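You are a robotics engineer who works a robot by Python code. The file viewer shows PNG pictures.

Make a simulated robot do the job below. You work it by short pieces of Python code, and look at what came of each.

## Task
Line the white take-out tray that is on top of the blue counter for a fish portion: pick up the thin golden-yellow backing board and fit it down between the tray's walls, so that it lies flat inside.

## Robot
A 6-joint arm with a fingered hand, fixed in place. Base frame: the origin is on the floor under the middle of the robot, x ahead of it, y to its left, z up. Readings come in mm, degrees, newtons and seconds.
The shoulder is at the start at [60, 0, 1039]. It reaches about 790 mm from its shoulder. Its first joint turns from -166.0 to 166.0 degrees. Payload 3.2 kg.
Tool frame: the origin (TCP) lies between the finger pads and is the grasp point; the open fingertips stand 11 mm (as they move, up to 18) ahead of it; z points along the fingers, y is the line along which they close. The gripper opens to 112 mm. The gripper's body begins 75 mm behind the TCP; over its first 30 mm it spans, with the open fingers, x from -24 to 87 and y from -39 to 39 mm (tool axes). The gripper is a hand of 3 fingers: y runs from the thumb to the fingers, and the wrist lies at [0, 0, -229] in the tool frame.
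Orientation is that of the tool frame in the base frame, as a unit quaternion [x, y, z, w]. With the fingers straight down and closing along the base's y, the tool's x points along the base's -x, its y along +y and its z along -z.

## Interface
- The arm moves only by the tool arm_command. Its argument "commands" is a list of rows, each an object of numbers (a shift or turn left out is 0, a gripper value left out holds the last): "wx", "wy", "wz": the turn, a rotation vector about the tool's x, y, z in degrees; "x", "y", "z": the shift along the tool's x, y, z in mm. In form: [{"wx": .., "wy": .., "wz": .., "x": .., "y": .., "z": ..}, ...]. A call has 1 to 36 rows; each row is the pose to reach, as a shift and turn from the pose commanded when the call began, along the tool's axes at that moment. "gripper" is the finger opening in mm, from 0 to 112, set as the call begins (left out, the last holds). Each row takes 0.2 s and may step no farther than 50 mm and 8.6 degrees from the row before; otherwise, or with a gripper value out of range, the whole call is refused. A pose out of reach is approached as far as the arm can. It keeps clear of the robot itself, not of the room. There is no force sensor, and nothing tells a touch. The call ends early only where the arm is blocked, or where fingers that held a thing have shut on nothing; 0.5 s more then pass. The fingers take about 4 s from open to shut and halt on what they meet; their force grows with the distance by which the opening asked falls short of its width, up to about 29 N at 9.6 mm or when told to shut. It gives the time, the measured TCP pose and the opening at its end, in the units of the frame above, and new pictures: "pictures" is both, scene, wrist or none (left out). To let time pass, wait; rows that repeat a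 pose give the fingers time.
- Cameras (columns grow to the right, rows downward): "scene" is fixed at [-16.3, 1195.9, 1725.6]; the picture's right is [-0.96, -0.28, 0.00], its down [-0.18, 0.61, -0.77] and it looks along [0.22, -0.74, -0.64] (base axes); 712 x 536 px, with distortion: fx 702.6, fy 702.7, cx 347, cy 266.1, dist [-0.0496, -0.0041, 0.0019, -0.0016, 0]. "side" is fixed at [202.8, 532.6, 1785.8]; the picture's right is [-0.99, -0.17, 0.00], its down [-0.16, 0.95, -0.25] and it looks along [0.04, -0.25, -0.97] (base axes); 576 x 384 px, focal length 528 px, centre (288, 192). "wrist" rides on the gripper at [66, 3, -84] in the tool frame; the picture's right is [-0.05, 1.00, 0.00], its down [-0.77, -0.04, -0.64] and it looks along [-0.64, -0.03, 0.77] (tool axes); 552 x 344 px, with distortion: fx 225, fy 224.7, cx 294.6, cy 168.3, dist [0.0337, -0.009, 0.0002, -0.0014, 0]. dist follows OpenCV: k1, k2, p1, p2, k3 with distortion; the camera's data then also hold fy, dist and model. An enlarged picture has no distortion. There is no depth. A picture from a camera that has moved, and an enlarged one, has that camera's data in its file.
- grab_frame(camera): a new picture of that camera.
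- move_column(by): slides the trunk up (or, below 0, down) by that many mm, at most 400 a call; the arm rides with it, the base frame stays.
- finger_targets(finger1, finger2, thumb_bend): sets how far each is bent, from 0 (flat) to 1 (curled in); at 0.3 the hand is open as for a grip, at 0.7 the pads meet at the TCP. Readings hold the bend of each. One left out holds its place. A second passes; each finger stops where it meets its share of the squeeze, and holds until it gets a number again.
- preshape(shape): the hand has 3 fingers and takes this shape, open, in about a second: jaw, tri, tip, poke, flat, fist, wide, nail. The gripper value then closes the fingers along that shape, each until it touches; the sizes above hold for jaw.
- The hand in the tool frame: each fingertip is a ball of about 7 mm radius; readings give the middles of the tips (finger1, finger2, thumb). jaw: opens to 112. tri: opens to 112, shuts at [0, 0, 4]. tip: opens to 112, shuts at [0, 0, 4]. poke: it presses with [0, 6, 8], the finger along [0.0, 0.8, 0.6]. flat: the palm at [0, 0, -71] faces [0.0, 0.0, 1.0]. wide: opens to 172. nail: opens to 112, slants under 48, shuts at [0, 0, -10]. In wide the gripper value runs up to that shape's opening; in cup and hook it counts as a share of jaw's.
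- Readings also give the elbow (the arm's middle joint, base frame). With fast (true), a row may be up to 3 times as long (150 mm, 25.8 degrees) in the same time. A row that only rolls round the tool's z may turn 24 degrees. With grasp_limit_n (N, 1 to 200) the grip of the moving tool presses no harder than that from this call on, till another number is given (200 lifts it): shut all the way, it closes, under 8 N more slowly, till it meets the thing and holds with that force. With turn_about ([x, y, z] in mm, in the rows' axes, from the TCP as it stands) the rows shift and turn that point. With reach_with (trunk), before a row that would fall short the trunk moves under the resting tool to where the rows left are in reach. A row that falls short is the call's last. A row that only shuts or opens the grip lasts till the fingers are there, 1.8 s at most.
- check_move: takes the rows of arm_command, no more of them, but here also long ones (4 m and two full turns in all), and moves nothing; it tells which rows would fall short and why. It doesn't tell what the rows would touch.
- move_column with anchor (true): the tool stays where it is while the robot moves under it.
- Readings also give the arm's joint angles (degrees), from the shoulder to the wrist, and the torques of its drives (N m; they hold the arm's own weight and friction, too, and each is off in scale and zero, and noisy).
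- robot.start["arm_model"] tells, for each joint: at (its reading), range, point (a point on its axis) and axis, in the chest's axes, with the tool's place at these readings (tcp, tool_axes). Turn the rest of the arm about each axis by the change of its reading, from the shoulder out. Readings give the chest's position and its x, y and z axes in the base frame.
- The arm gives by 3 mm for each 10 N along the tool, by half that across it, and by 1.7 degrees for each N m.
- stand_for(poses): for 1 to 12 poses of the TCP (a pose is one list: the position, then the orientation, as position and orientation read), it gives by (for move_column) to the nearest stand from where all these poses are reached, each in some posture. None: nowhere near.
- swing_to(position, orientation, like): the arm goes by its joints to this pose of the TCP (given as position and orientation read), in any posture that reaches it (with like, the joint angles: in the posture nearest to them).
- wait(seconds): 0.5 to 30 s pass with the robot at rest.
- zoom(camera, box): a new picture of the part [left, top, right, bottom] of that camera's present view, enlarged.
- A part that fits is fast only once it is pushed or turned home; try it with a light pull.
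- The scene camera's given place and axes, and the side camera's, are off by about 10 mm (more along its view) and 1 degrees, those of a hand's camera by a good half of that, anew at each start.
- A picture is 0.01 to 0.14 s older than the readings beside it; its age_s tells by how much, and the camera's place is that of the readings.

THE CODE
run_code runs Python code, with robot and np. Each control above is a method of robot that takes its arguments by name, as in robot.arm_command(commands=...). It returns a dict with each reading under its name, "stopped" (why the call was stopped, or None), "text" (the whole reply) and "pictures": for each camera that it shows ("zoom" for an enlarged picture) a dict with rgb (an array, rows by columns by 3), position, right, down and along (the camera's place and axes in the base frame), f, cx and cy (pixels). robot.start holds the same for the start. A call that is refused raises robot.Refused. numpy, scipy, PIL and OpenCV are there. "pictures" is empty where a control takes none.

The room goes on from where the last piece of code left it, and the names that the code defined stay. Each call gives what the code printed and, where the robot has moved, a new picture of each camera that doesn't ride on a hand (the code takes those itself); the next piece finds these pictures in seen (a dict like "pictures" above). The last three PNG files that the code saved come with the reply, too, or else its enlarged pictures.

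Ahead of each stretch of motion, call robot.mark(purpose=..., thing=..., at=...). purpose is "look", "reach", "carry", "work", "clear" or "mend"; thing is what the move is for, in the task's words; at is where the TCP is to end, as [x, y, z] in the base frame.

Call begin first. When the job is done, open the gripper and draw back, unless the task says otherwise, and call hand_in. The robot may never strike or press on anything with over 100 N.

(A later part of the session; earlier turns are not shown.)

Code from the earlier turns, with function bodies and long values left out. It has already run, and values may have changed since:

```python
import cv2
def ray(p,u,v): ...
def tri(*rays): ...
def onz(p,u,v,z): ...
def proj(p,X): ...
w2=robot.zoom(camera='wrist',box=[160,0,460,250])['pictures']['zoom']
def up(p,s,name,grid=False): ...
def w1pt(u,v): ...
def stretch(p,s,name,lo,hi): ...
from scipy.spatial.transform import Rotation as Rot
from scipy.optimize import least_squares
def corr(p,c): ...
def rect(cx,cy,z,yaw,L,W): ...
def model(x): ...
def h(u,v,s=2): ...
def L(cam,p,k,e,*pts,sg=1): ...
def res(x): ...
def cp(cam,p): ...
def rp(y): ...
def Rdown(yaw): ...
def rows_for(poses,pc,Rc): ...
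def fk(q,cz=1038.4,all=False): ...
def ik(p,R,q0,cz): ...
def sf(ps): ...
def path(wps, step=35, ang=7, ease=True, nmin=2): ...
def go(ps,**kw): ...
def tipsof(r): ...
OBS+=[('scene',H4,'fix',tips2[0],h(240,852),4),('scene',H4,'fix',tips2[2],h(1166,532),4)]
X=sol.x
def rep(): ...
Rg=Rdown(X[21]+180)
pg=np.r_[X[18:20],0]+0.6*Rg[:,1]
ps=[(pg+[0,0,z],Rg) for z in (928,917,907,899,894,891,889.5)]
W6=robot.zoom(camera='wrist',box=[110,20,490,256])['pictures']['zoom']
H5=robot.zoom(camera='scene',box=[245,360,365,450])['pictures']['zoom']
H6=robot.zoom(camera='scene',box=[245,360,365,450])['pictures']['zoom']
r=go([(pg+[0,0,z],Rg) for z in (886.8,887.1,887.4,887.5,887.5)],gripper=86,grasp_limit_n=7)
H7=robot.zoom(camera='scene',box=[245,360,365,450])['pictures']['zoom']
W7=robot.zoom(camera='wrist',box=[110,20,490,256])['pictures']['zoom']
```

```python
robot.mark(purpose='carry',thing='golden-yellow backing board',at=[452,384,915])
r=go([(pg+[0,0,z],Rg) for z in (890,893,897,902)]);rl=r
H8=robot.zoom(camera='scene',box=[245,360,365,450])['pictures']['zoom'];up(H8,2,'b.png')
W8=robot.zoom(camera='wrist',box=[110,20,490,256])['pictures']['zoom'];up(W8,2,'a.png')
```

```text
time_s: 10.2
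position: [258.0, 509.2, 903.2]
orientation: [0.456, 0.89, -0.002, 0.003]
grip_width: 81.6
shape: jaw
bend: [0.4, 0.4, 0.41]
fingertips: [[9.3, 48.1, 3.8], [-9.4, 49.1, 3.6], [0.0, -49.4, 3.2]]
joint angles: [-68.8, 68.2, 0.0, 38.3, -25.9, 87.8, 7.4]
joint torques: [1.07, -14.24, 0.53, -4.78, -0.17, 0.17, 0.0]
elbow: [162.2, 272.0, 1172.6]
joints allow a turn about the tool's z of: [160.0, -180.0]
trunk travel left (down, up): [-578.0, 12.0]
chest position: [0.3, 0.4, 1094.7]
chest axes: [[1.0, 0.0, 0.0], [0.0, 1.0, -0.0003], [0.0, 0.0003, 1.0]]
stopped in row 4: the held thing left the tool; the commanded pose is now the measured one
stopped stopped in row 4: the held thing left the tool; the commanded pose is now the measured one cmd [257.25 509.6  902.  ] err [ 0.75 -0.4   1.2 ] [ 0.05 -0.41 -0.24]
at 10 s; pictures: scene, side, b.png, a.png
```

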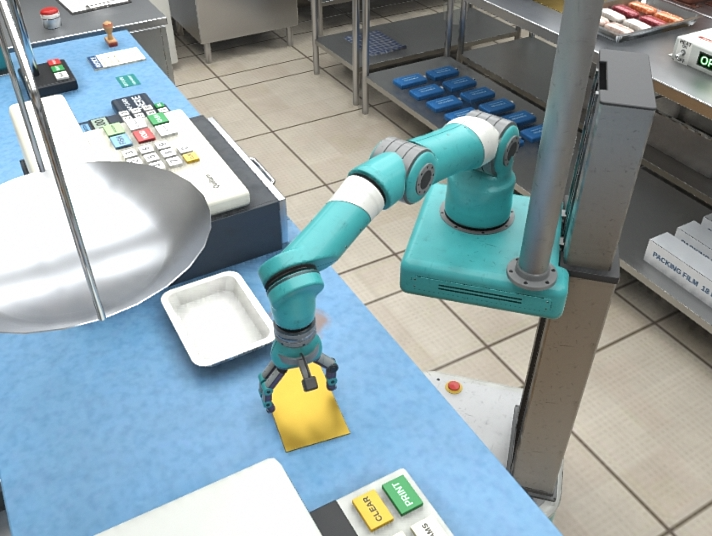

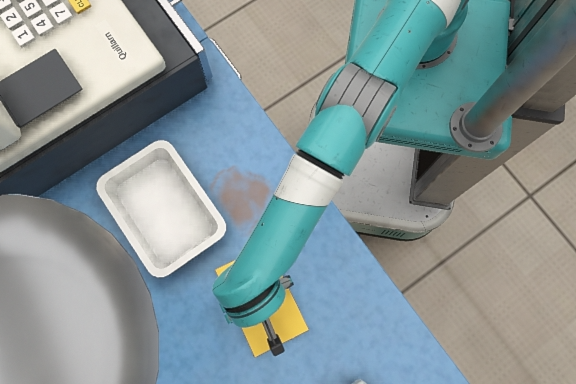

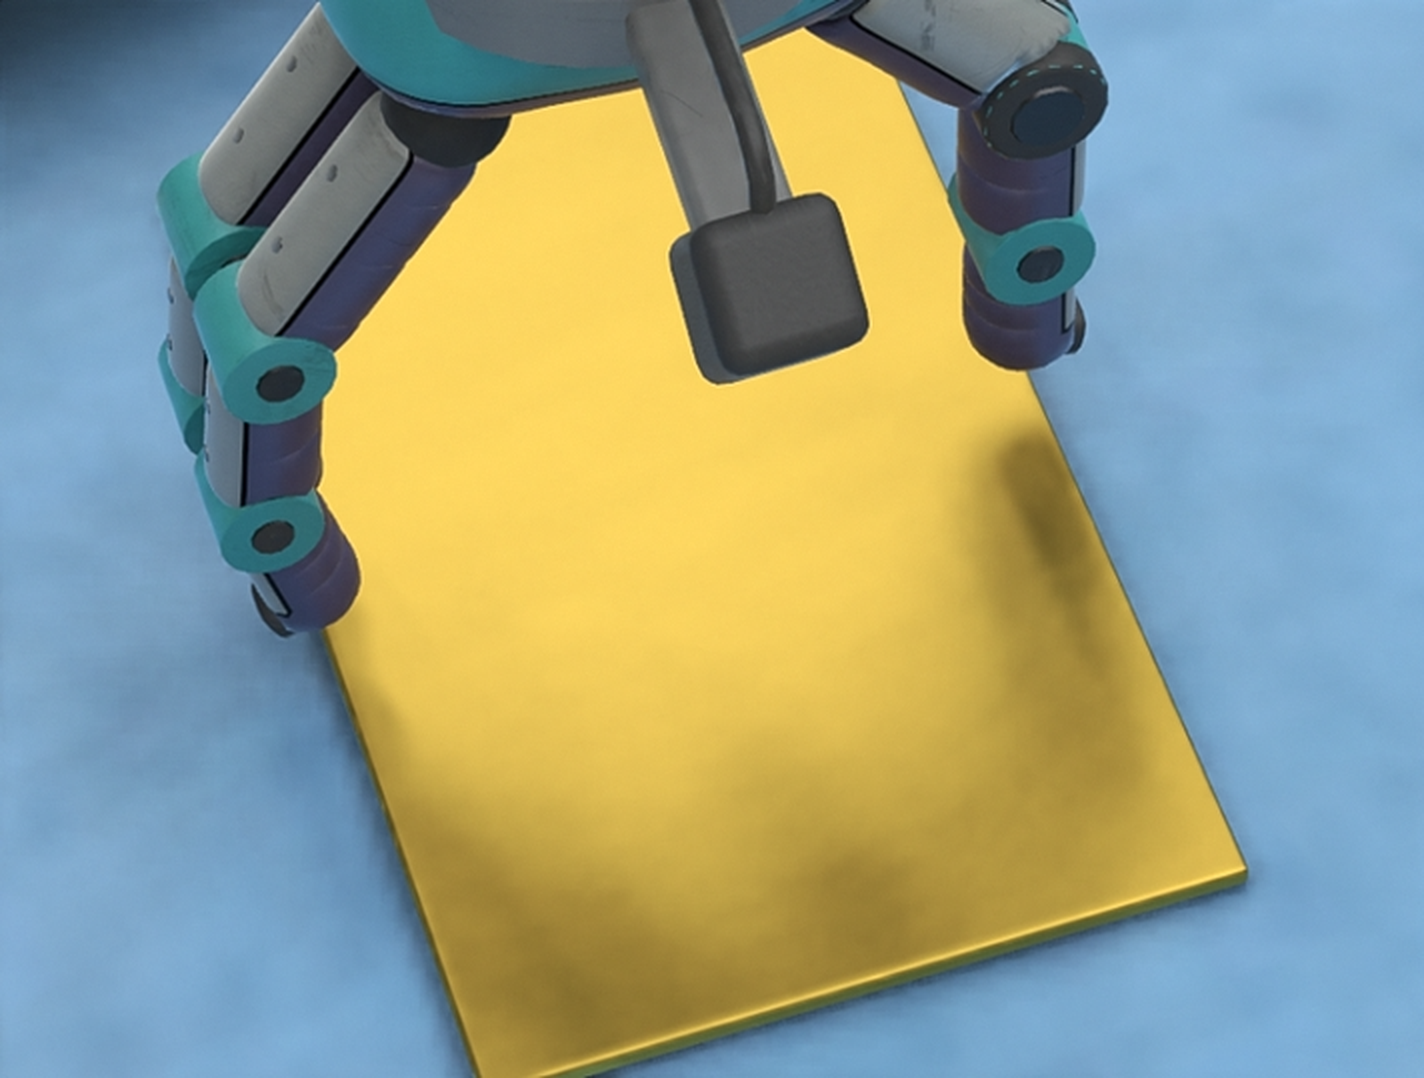

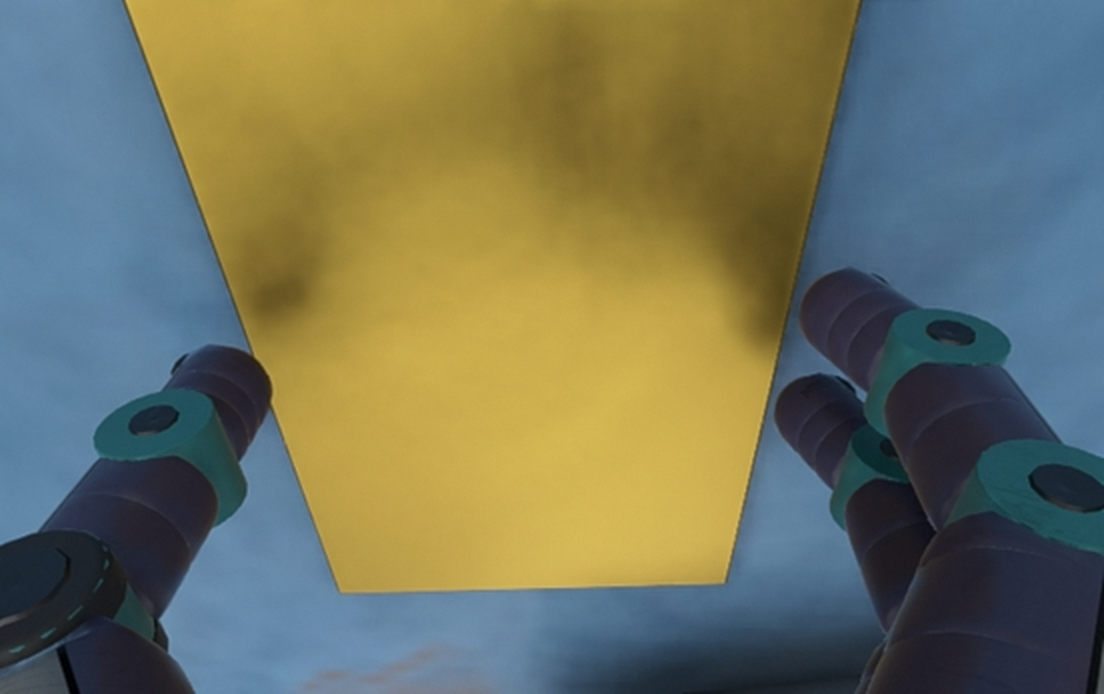

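```python
cur={'p':np.array(rl['position']),'R':Rot.from_quat(rl['orientation']).as_matrix()}
OBS+=[('wrist',W6,'pt',('B',0),h(746,626),1),('wrist',W6,'pt',('B',1),h(336,636),1)]
L('wrist',W6,'B',1,(84,2));L('wrist',W6,'B',3,(920,2))
sol=least_squares(res,X,loss='soft_l1');X=sol.x;rep()
zt=878.0
def ds(p): p=np.array(p);return np.stack([(p[...,0]+p[...,1])/2**.5,(p[...,1]-p[...,0])/2**.5],-1)
def xy(d,s,z): return np.array([(d-s)/2**.5,(d+s)/2**.5,z])
E1=robot.zoom(camera='side',box=[320,200,480,380])['pictures']['zoom']
E2=robot.zoom(camera='scene',box=[330,280,520,480])['pictures']['zoom']
for cam,E in (('side',E1),('scene',E2)):
    g=E['rgb'].astype(float);bl=cv2.GaussianBlur(g[...,2]-g[...,0],(3,3),0);q=cp(cam,E);out=[]
    for v in range(10,g.shape[0]-5,25):
        idx=np.where((bl[v]>30)&(g[v,:,2]>g[v,:,1]+12))[0]
        if len(idx) and idx.max()<g.shape[1]-3: out.append(ds(onz(q,idx.max()+.5,v,zt)))
    print(cam,np.array(out).T)
q=cp('wrist',w2);print([ds(onz(q,*w1pt(*p),zt)) for p in [(931,0),(215,657)]])
q=cp('wrist',W8);c0=onz(q,*h(726,583),X[20]);c1=onz(q,*h(340,593),X[20]);e1=onz(q,*h(124,2),X[20]);e3=onz(q,*h(862,2),X[20])
u=((e1-c1)/np.linalg.norm(e1-c1)+(e3-c0)/np.linalg.norm(e3-c0))/2;bc=(c0+c1)/2+u*X[22]/2
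print(bc,ds(bc),np.degrees(np.arctan2(u[1],u[0])),np.linalg.norm(c0-c1))
S=cp('side',seen['side']);Sc=cp('scene',seen['scene'])
print('platform',tri(ray(S,511,150),ray(Sc,562,298)),tri(ray(S,476,128),ray(Sc,532,274)))
up(E1,1,'a.png');up(E2,1,'b.png')
```

```text
[[  5.1  -13.85   8.08   0.68   0.02   0.74]
 [  0.49   7.39  -5.88  -0.53  -0.14   0.29]
 [  0.77   2.5    3.32  -0.04   0.28  -0.03]]
[256.78 509.08 880.33 -54.47 159.44  99.2 ] [0.64 0.68 1.09 0.18 0.54 0.41]
[451.71 383.52 -45.04 907.45 212.08 150.58 186.98 126.26 882.41 169.14 108.1 ] [0.77 1.13 0.18 1.18 0.67 0.47 0.62 0.53 1.37 1.36 0.85]
0.5308746613371743 1.920203373271324
side [[339.78 340.39 340.32 340.26 340.2  340.14 340.73 340.67 340.61 340.55 340.48 340.42 341.   340.93 340.87]
 [119.67 145.25 171.03 196.51 221.72 246.66 270.85 295.25 319.39 343.27 366.89 390.27 412.95 435.84 458.49]]
scene [[340.94 340.71 341.07 340.83 340.61 340.95 340.73 341.06 340.85 341.17 340.43 340.75 340.55 340.86 340.67 340.47 340.77 341.06 340.87 340.69 340.51]
 [-41.77 -10.79  18.88  47.97  76.16 103.19 129.73 155.19 180.23 204.25 228.2  250.89 273.27 294.75 315.95 336.6  356.44 375.77 394.89 413.53 431.71]]
[array([338.33, 413.59]), array([ 340.3, -225.5])]
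[255.99 508.94 880.33] [540.89 178.86] 125.33205669139824 99.66504662076677
platform (array([-123.58,  191.38,  919.37]), [np.float64(5.516240632366719), np.float64(5.51624063236669)]) (array([-61.19, 165.92, 937.39]), [np.float64(0.4167811571466606), np.float64(0.4167811571467039)])
at 10 s; pictures: a.png, b.png
```

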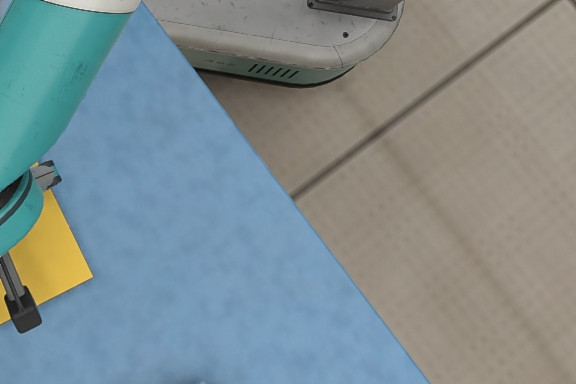

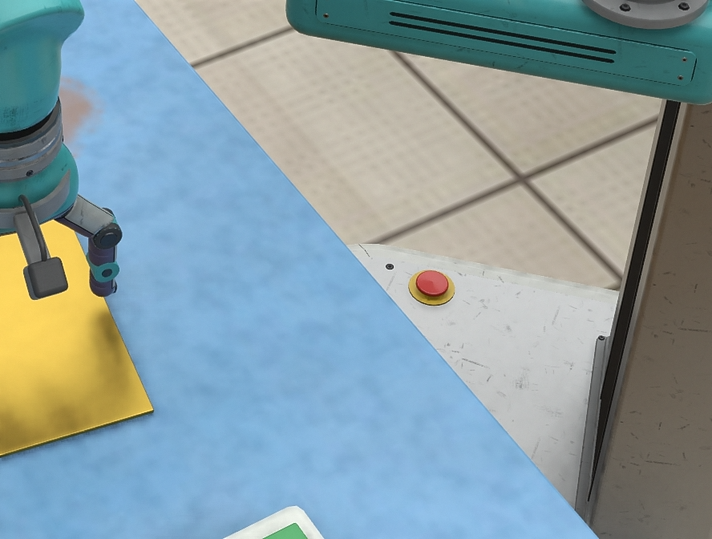

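```python
Rb=Rdown(125.4);pb=np.r_[bc[:2],0]
robot.mark(purpose='mend',thing='golden-yellow backing board',at=[float(pb[0]),float(pb[1]),897])
r=go([(pb+[0,0,902],Rb),(pb+[0,0,901],Rb),(pb+[0,0,899.5],Rb)],gripper=70);ra=r
H9=robot.zoom(camera='scene',box=[245,360,365,450])['pictures']['zoom'];up(H9,2,'b.png')
```

```text
time_s: 11.3
position: [254.9, 510.0, 898.9]
orientation: [0.459, 0.888, 0.0, -0.002]
grip_width: 70.1
shape: jaw
bend: [0.46, 0.46, 0.44]
fingertips: [[10.0, 41.7, 3.9], [-9.7, 40.5, 4.0], [-0.3, -43.4, 3.4]]
joint angles: [-68.9, 67.5, 0.0, 40.5, -24.6, 85.4, 8.8]
joint torques: [0.55, -14.25, 0.47, -4.45, -0.1, 0.12, 0.09]
elbow: [162.8, 267.4, 1180.4]
joints allow a turn about the tool's z of: [160.0, -180.0]
trunk travel left (down, up): [-578.0, 12.0]
chest position: [0.3, 0.4, 1094.8]
chest axes: [[1.0, 0.0, 0.0], [0.0, 1.0, -0.0002], [0.0, 0.0002, 1.0]]
stopped None cmd [255.99 508.94 899.5 ] err [-1.09  1.06 -0.6 ] [0.11 0.2  0.07]
at 11 s; pictures: scene, side, b.png
```

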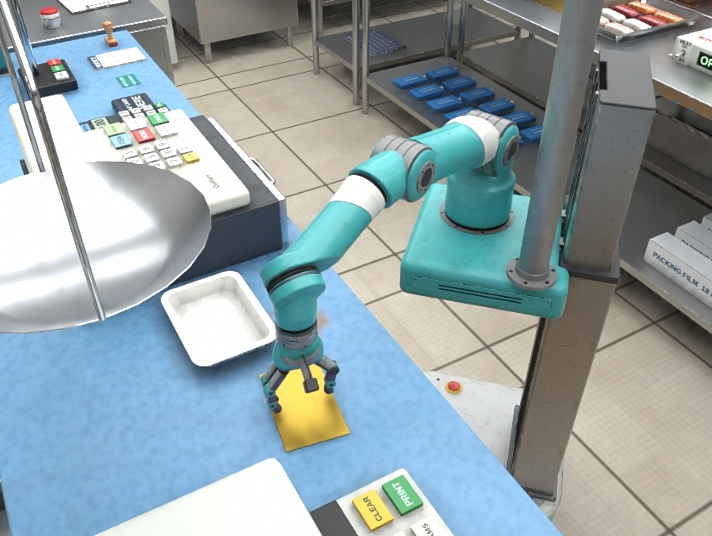

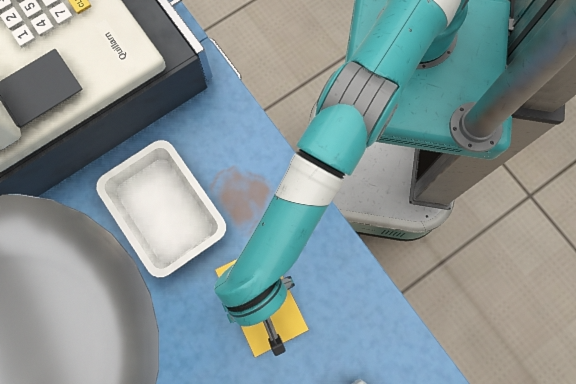

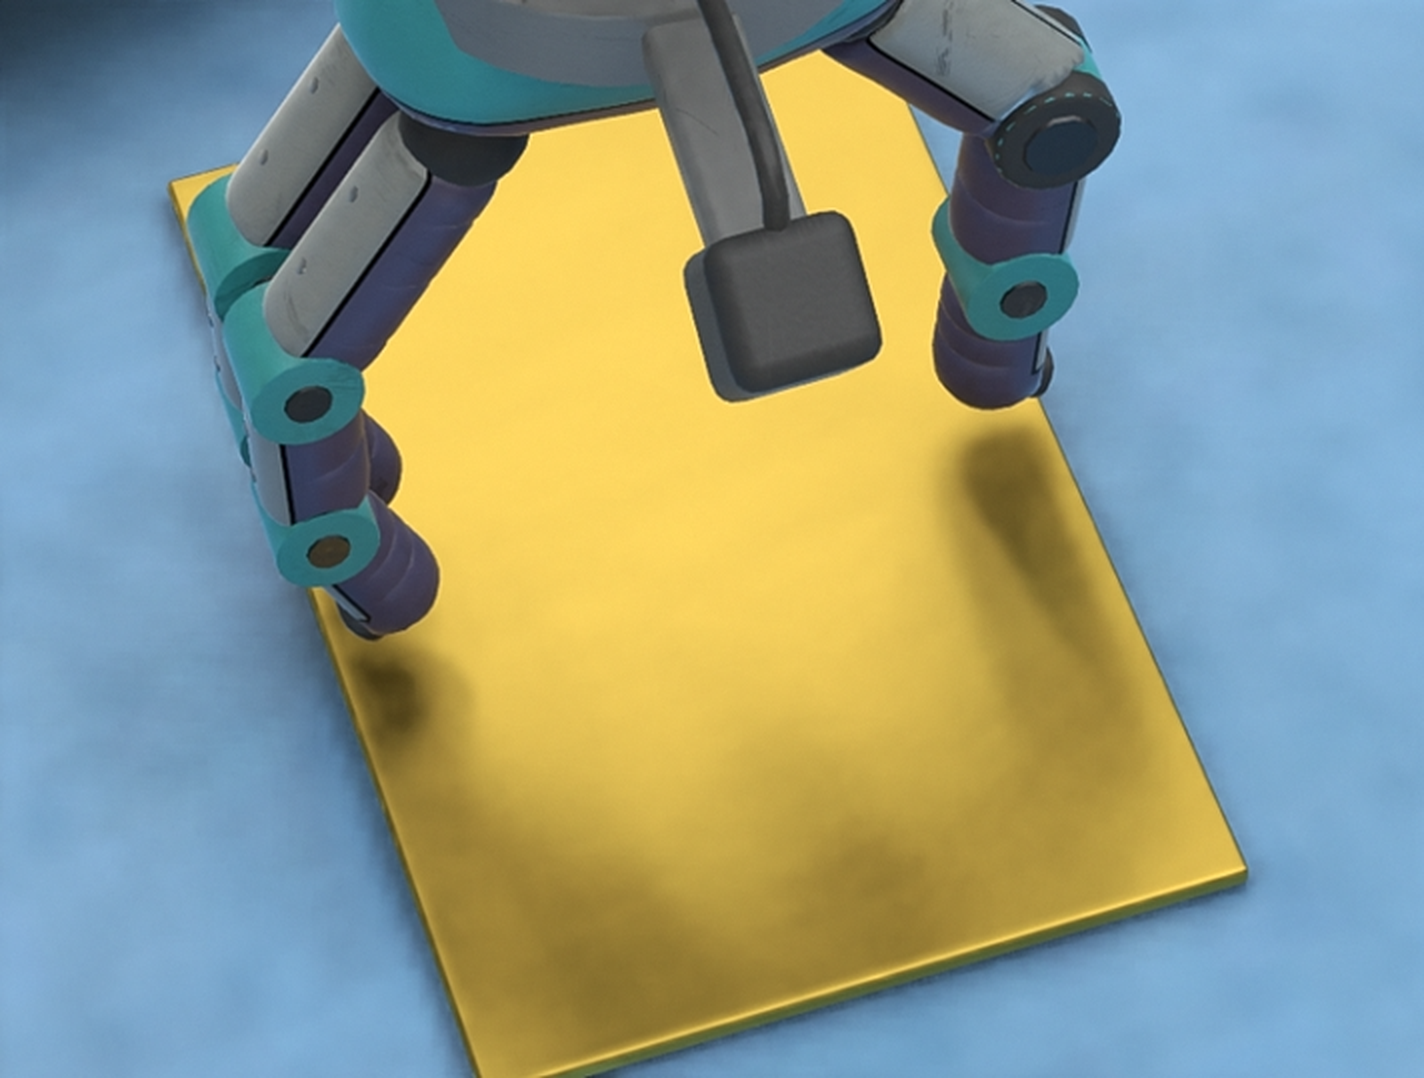

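```python
off=np.array([0.9,-0.9,0])
pb2=pb+0.8*Rb[:,1]+off
robot.mark(purpose='mend',thing='golden-yellow backing board',at=[float(pb2[0]),float(pb2[1]),889])
r=go([(pb2+[0,0,z],Rb) for z in (899,898.4,897.7,897,896.3,895.5,894.5,892.5,890,888.6)],gripper=105)
r=go([(pb2+[0,0,z],Rb) for z in (888.5,888.4,888.3,888.2)],gripper=86,grasp_limit_n=7);rb_=r
H10=robot.zoom(camera='scene',box=[245,360,365,450])['pictures']['zoom'];up(H10,2,'b.png')
W10=robot.zoom(camera='wrist',box=[110,20,490,256])['pictures']['zoom'];up(W10,2,'a.png')
```

```text
time_s: 13.8
position: [256.9, 509.1, 890.1]
orientation: [0.459, 0.888, 0.001, -0.002]
grip_width: 105.0
shape: jaw
bend: [0.32, 0.32, 0.33]
fingertips: [[10.7, 60.6, 4.2], [-9.4, 60.4, 4.5], [0.4, -60.5, 2.5]]
joint angles: [-68.7, 68.3, 0.0, 41.1, -24.0, 83.6, 9.3]
joint torques: [0.55, -13.3, 0.71, -3.5, 0.01, 0.01, 0.1]
elbow: [163.6, 266.5, 1173.4]
joints allow a turn about the tool's z of: [160.0, -180.0]
trunk travel left (down, up): [-578.0, 12.0]
chest position: [0.1, 0.1, 1094.8]
chest axes: [[1.0, 0.0, 0.0002], [0.0, 1.0, 0.0001], [-0.0002, -0.0001, 1.0]]
stopped None cmd [257.54 508.51 888.6 ] err [-0.64  0.59  1.5 ] [0.   0.26 0.07]
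time_s: 15.3
position: [257.7, 509.2, 890.9]
orientation: [0.459, 0.888, 0.001, -0.002]
grip_width: 92.3
shape: jaw
bend: [0.37, 0.37, 0.37]
fingertips: [[9.3, 51.7, 4.2], [-10.7, 53.7, 4.1], [0.5, -55.2, 4.2]]
joint angles: [-68.7, 68.3, 0.0, 40.9, -24.0, 83.7, 9.2]
joint torques: [0.34, -12.57, 0.54, -2.56, -0.01, 0.17, 0.1]
elbow: [163.6, 266.5, 1173.4]
joints allow a turn about the tool's z of: [160.0, -180.0]
trunk travel left (down, up): [-578.0, 12.0]
chest position: [0.1, -0.0, 1094.8]
chest axes: [[1.0, 0.0, 0.0002], [0.0, 1.0, 0.0002], [-0.0002, -0.0002, 1.0]]
stopped None cmd [257.54 508.51 888.2 ] err [0.16 0.69 2.7 ] [0.   0.26 0.07]
at 15 s; pictures: scene, side, b.png, a.png
```

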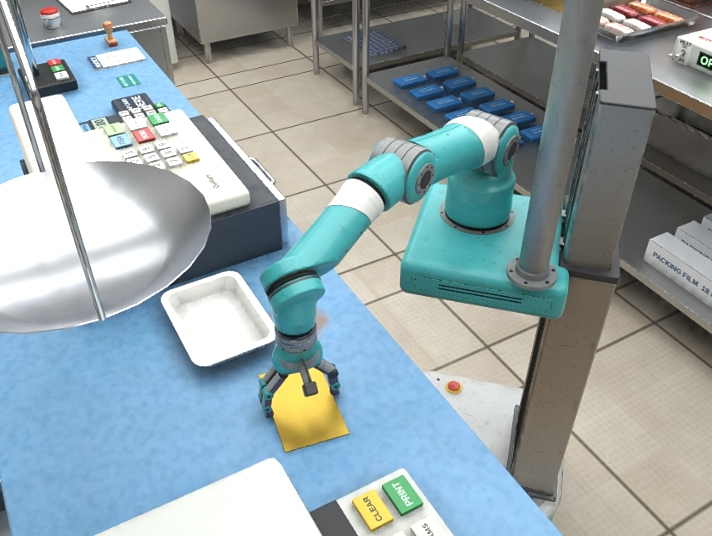

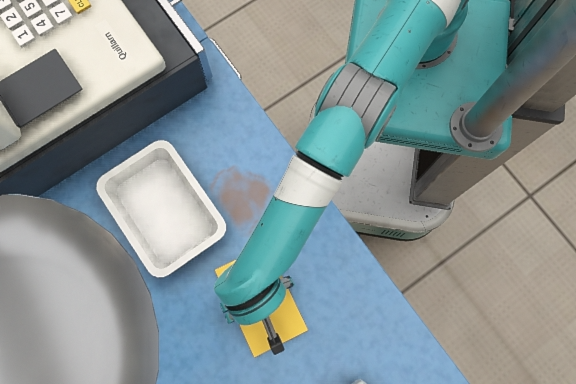

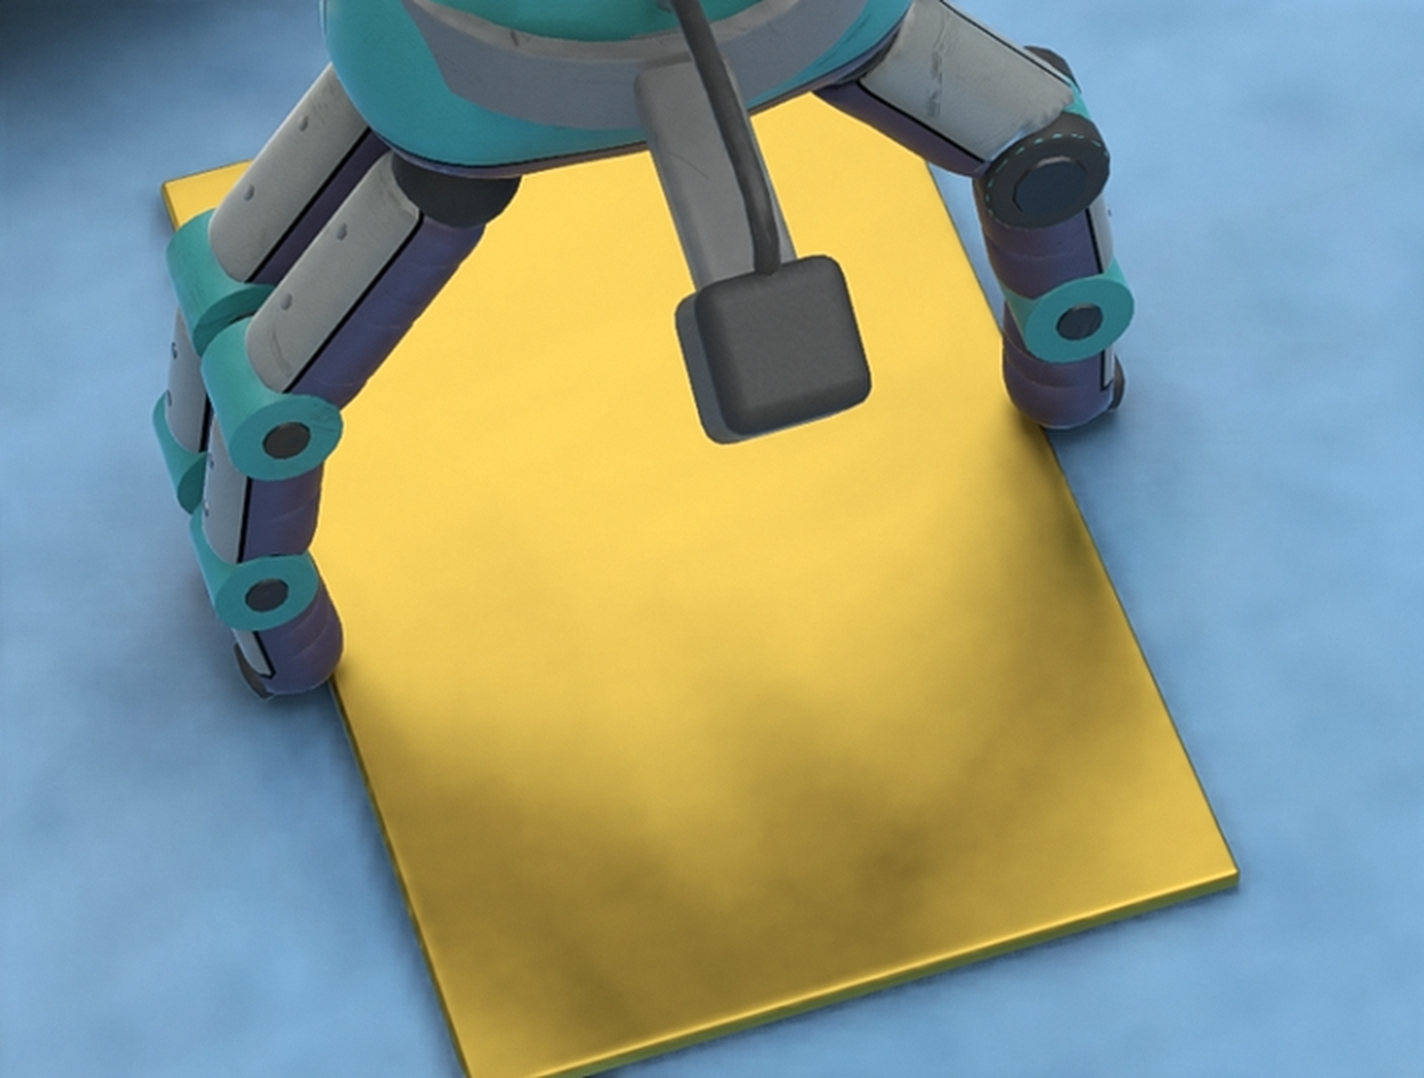

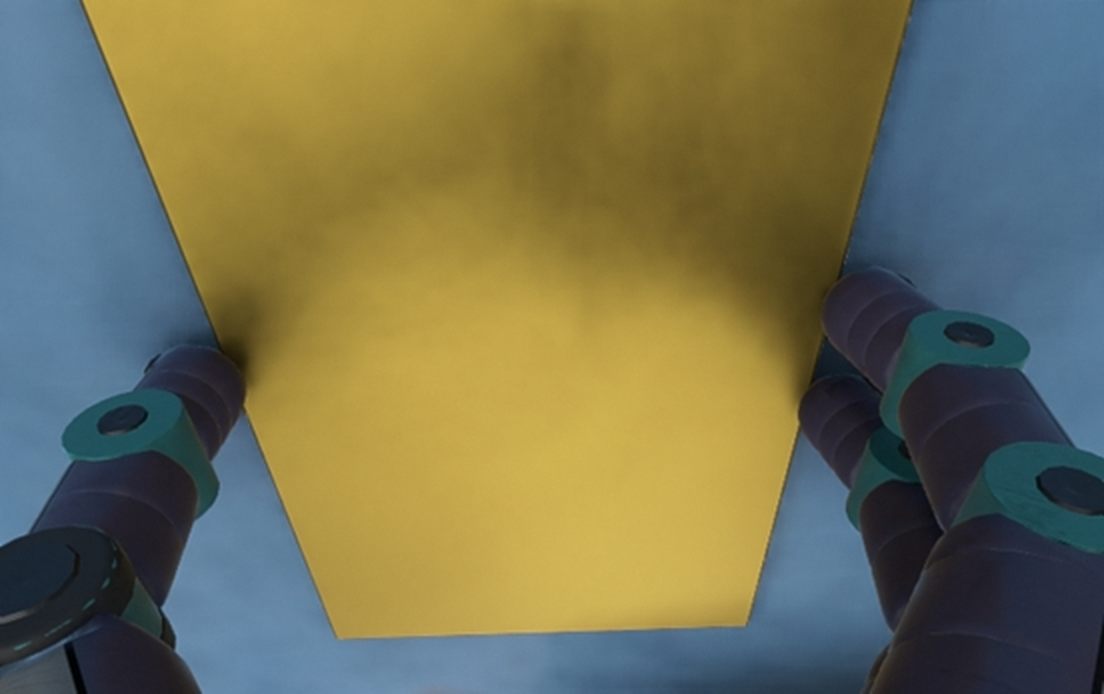

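```python
d0,s0=ds(cur['p']);zs=887.3
N=26;t=np.arange(1,N+1)/N;t=0.6*t+0.4*(3*t**2-2*t**3)
slide=[(xy(d0+(354-d0)*k,s0,zs),Rdown(125.4+(225-125.4)*k)) for k in t]
print(robot.check_move(commands=rows_for(slide,cur['p'],cur['R']))['text'])
robot.mark(purpose='work',thing='golden-yellow backing board',at=[float(v) for v in xy(354,s0,890)])
r=go(slide[:11]);rs1=r
W11=robot.zoom(camera='wrist',box=[110,20,490,256])['pictures']['zoom'];up(W11,2,'a.png')
```

```text
every row is in reach
fingertips at the last pose, as now bent (base frame): [[81.0, 405.0, 884.0], [94.0, 420.0, 884.0], [164.0, 337.0, 884.0]]
time_s: 18.1
position: [205.0, 455.2, 889.4]
orientation: [0.123, 0.992, 0.003, 0.0]
grip_width: 89.7
shape: jaw
bend: [0.38, 0.38, 0.37]
fingertips: [[9.3, 51.7, 4.2], [-9.4, 52.1, 3.4], [-0.1, -54.5, 3.0]]
joint angles: [-72.4, 50.7, 0.0, 78.0, -15.8, 59.5, -19.6]
joint torques: [-0.71, -9.11, 0.65, -1.4, 0.16, 0.61, -0.01]
elbow: [136.5, 240.4, 1254.7]
joints allow a turn about the tool's z of: [190.0, -150.0]
trunk travel left (down, up): [-578.0, 12.0]
chest position: [0.3, -0.0, 1094.8]
chest axes: [[1.0, -0.0001, 0.0], [0.0001, 1.0, 0.0002], [0.0, -0.0002, 1.0]]
stopped None cmd [203.39 454.35 887.3 ] err [1.61 0.85 2.1 ] [-0.34  0.04  0.18]
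at 18 s; pictures: scene, side, a.png
```

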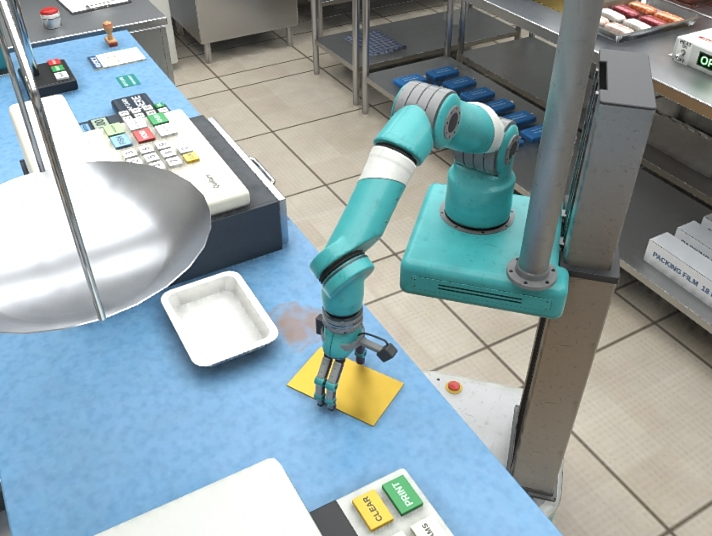

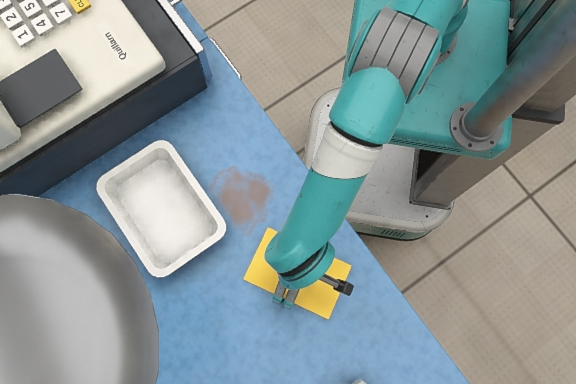

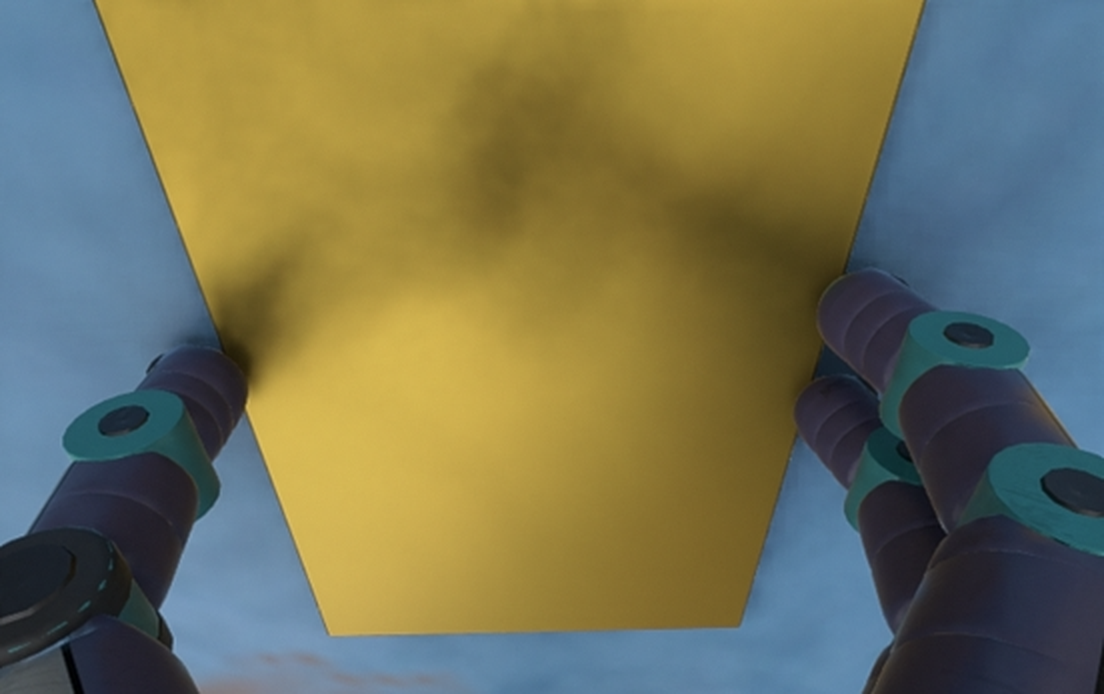

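```python
r=go(slide[11:]);rs2=r
W12=robot.zoom(camera='wrist',box=[110,20,490,256])['pictures']['zoom'];up(W12,2,'a.png')
H12=robot.zoom(camera='scene',box=[335,340,475,450])['pictures']['zoom'];up(H12,2,'b.png')
```

```text
time_s: 21.4
position: [125.3, 377.7, 891.0]
orientation: [-0.381, 0.924, 0.004, 0.001]
grip_width: 88.5
shape: jaw
bend: [0.39, 0.38, 0.37]
fingertips: [[9.9, 51.2, 4.0], [-10.0, 51.1, 4.3], [-0.1, -54.5, 3.0]]
joint angles: [-80.0, 36.3, 0.0, 108.5, -10.1, 40.3, -65.5]
joint torques: [-0.08, -5.72, 0.79, 0.05, -0.05, 0.65, -0.08]
elbow: [94.9, 200.1, 1314.9]
joints allow a turn about the tool's z of: [230.0, -100.0]
trunk travel left (down, up): [-578.0, 12.0]
chest position: [0.2, -0.1, 1094.8]
chest axes: [[1.0, 0.0, 0.0001], [0.0, 1.0, 0.0002], [-0.0001, -0.0002, 1.0]]
stopped None cmd [124.83 375.8  887.3 ] err [0.47 1.9  3.7 ] [-0.38 -0.28  0.18]
at 21 s; pictures: scene, side, a.png, b.png
```

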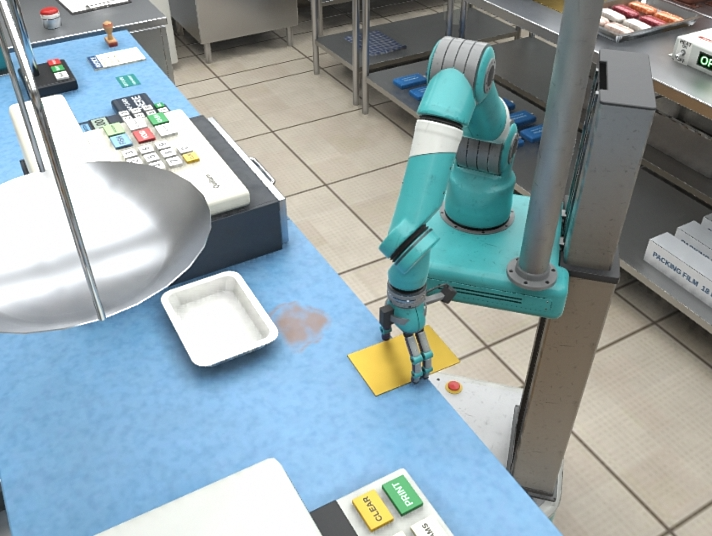

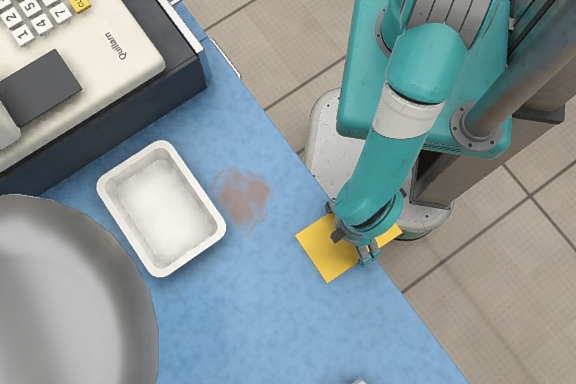

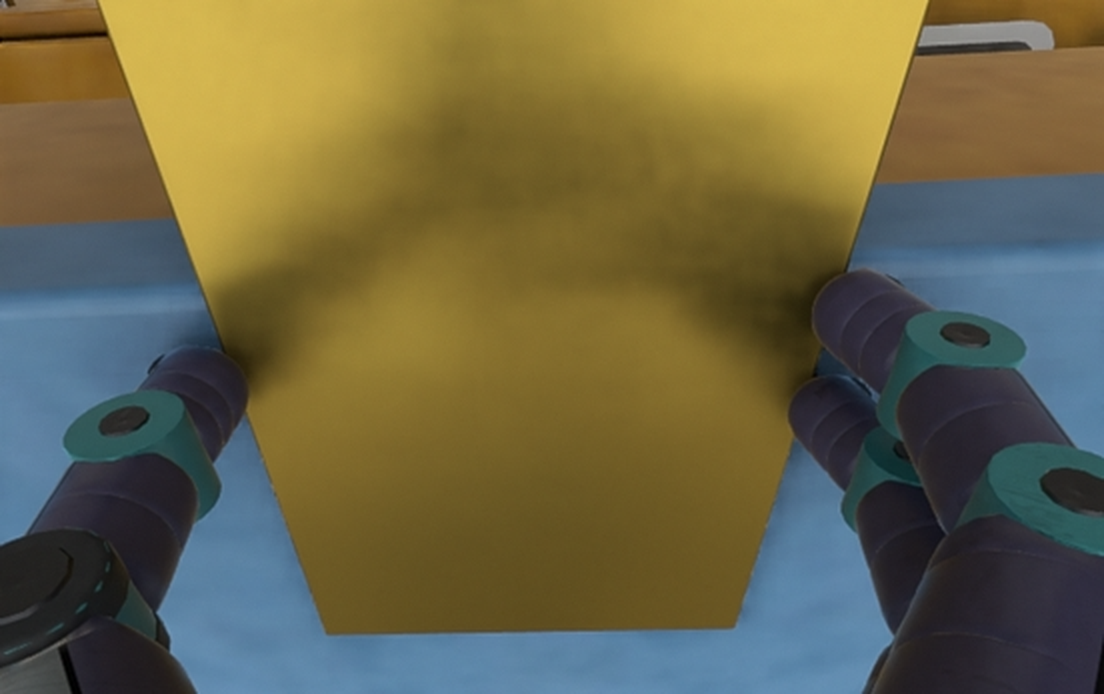

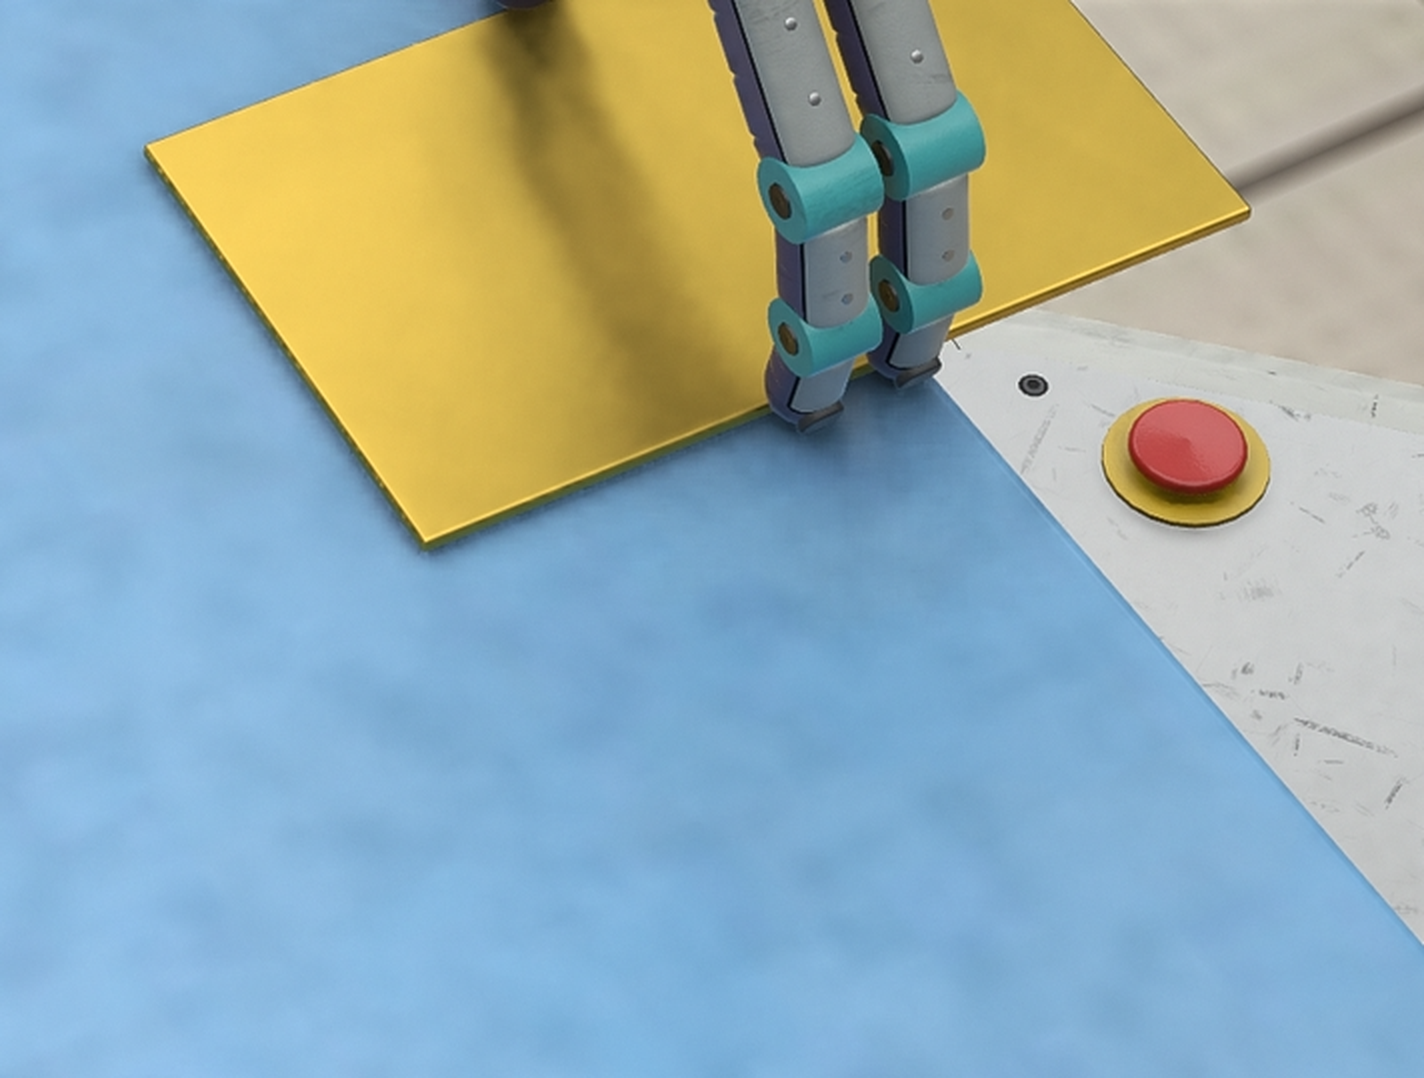

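```python
zb=X[20]
def fitboard(obs,x0,free6=False):
    # obs: (corrected picture, 'pt'/'ln', index, uv)
    def cs(y):
        c=rect(0,0,0,0,X[22],X[23])
        Rm=Rot.from_euler('ZYX',[y[3],y[4],y[5]],degrees=True).as_matrix()
        return c@Rm.T+y[:3]
    def f(y):
        c=cs(y);r=[]
        for q,k,i,uv in obs:
            if k=='pt': r+=list(proj(q,c[i])[0]-uv)
            else:
                A,Bq=proj(q,c[[i,(i+1)%4]]);d=(Bq-A)/np.linalg.norm(Bq-A);w=np.array(uv)-A;r.append(d[0]*w[1]-d[1]*w[0])
        if not free6: r+=[100*y[4],100*y[5]]
        return r
    s=least_squares(f,x0);return s.x,np.abs(s.fun).max(),cs(s.x)
q=cp('wrist',W12);o1=[(q,'pt',0,h(736,628)),(q,'pt',1,h(326,634)),(q,'ln',1,h(99,2)),(q,'ln',3,h(929,2))]
q=cp('scene',H12);o2=[(q,'pt',0,h(425,542)),(q,'pt',1,h(144,147)),(q,'pt',3,h(1250,207))]
for o in (o1,o2,o1+o2):
    y,e,c=fitboard(o,[125,377,zb,45,0,0]);print(y,e,ds(y[:3]))
q=cp('scene',H12);print([ds(onz(q,*o[3],zb)) for o in o2])
q=cp('wrist',W12);print('edge',[ds(onz(q,*h(*p),878)) for p in [(10,303),(190,298),(870,262),(1090,254)]])
```

```text
[124.28 374.32 879.17  43.01  -0.    -0.  ] 0.8070145587428783 [352.56 176.8 ]
[124.41 375.6  883.02  43.04  -0.     0.  ] 0.16866708007147224 [353.56 177.61]
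[124.3  373.72 880.03  42.85  -0.     0.  ] 3.54011002243773 [352.15 176.37]
[array([433.63, 222.34]), array([430.36, 122.91]), array([273.91, 227.9 ])]
edge [array([339.58,  95.84]), array([340.12, 124.51]), array([339.24, 230.8 ]), array([339.58, 264.28])]
at 21 s; pictures: none, as the robot has not moved
```

```python
bc=np.array([124.3,374.3,0]);Rq=Rdown(223.0);off=np.array([0.5,-1.0,0])
pq=bc+35*Rq[:,0]+1.0*Rq[:,1]+off
robot.mark(purpose='reach',thing='golden-yellow backing board',at=[float(pq[0]),float(pq[1]),878.5])
pa=cur['p'].copy();pa[2]=0;Ra=cur['R']
ps=[(pa+[0,0,z],Ra) for z in (888,890,892.5)]
for k,z in ((0.08,894),(0.35,894.5),(0.68,894.5),(0.93,893.5),(1,889),(1,883),(1,879)):
    ps.append((pa+(pq-pa)*k+[0,0,z],Rdown(225-2*k)))
r=go(ps,gripper=112);ro=r
W13=robot.zoom(camera='wrist',box=[110,40,490,276])['pictures']['zoom'];up(W13,2,'a.png')
H13=robot.zoom(camera='scene',box=[335,305,475,410])['pictures']['zoom'];up(H13,2,'b.png')
print(proj(cp('wrist',W13),c)*2)
```

```text
time_s: 24.4
position: [98.8, 349.4, 878.9]
orientation: [-0.369, 0.93, 0.0, 0.001]
grip_width: 111.3
shape: jaw
bend: [0.3, 0.3, 0.31]
fingertips: [[9.8, 62.8, 4.2], [-10.7, 63.1, 3.7], [-0.5, -64.3, 3.4]]
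joint angles: [-83.7, 34.4, 0.0, 116.4, -8.8, 33.8, -58.2]
joint torques: [1.06, -9.85, 0.61, -2.84, -0.03, 0.11, 0.04]
elbow: [82.1, 192.8, 1320.6]
joints allow a turn about the tool's z of: [230.0, -110.0]
trunk travel left (down, up): [-578.0, 12.0]
chest position: [0.2, 0.3, 1094.8]
chest axes: [[1.0, 0.0, 0.0001], [0.0, 1.0, -0.0002], [-0.0001, 0.0002, 1.0]]
stopped None cmd [ 98.52 350.16 879.  ] err [ 0.28 -0.76 -0.1 ] [ 0.04 -0.11 -0.28]
[[738.19 683.37]
 [364.07 691.01]
 [ 85.43  36.11]
 [966.22  -0.01]]
at 24 s; pictures: scene, side, a.png, b.png
```

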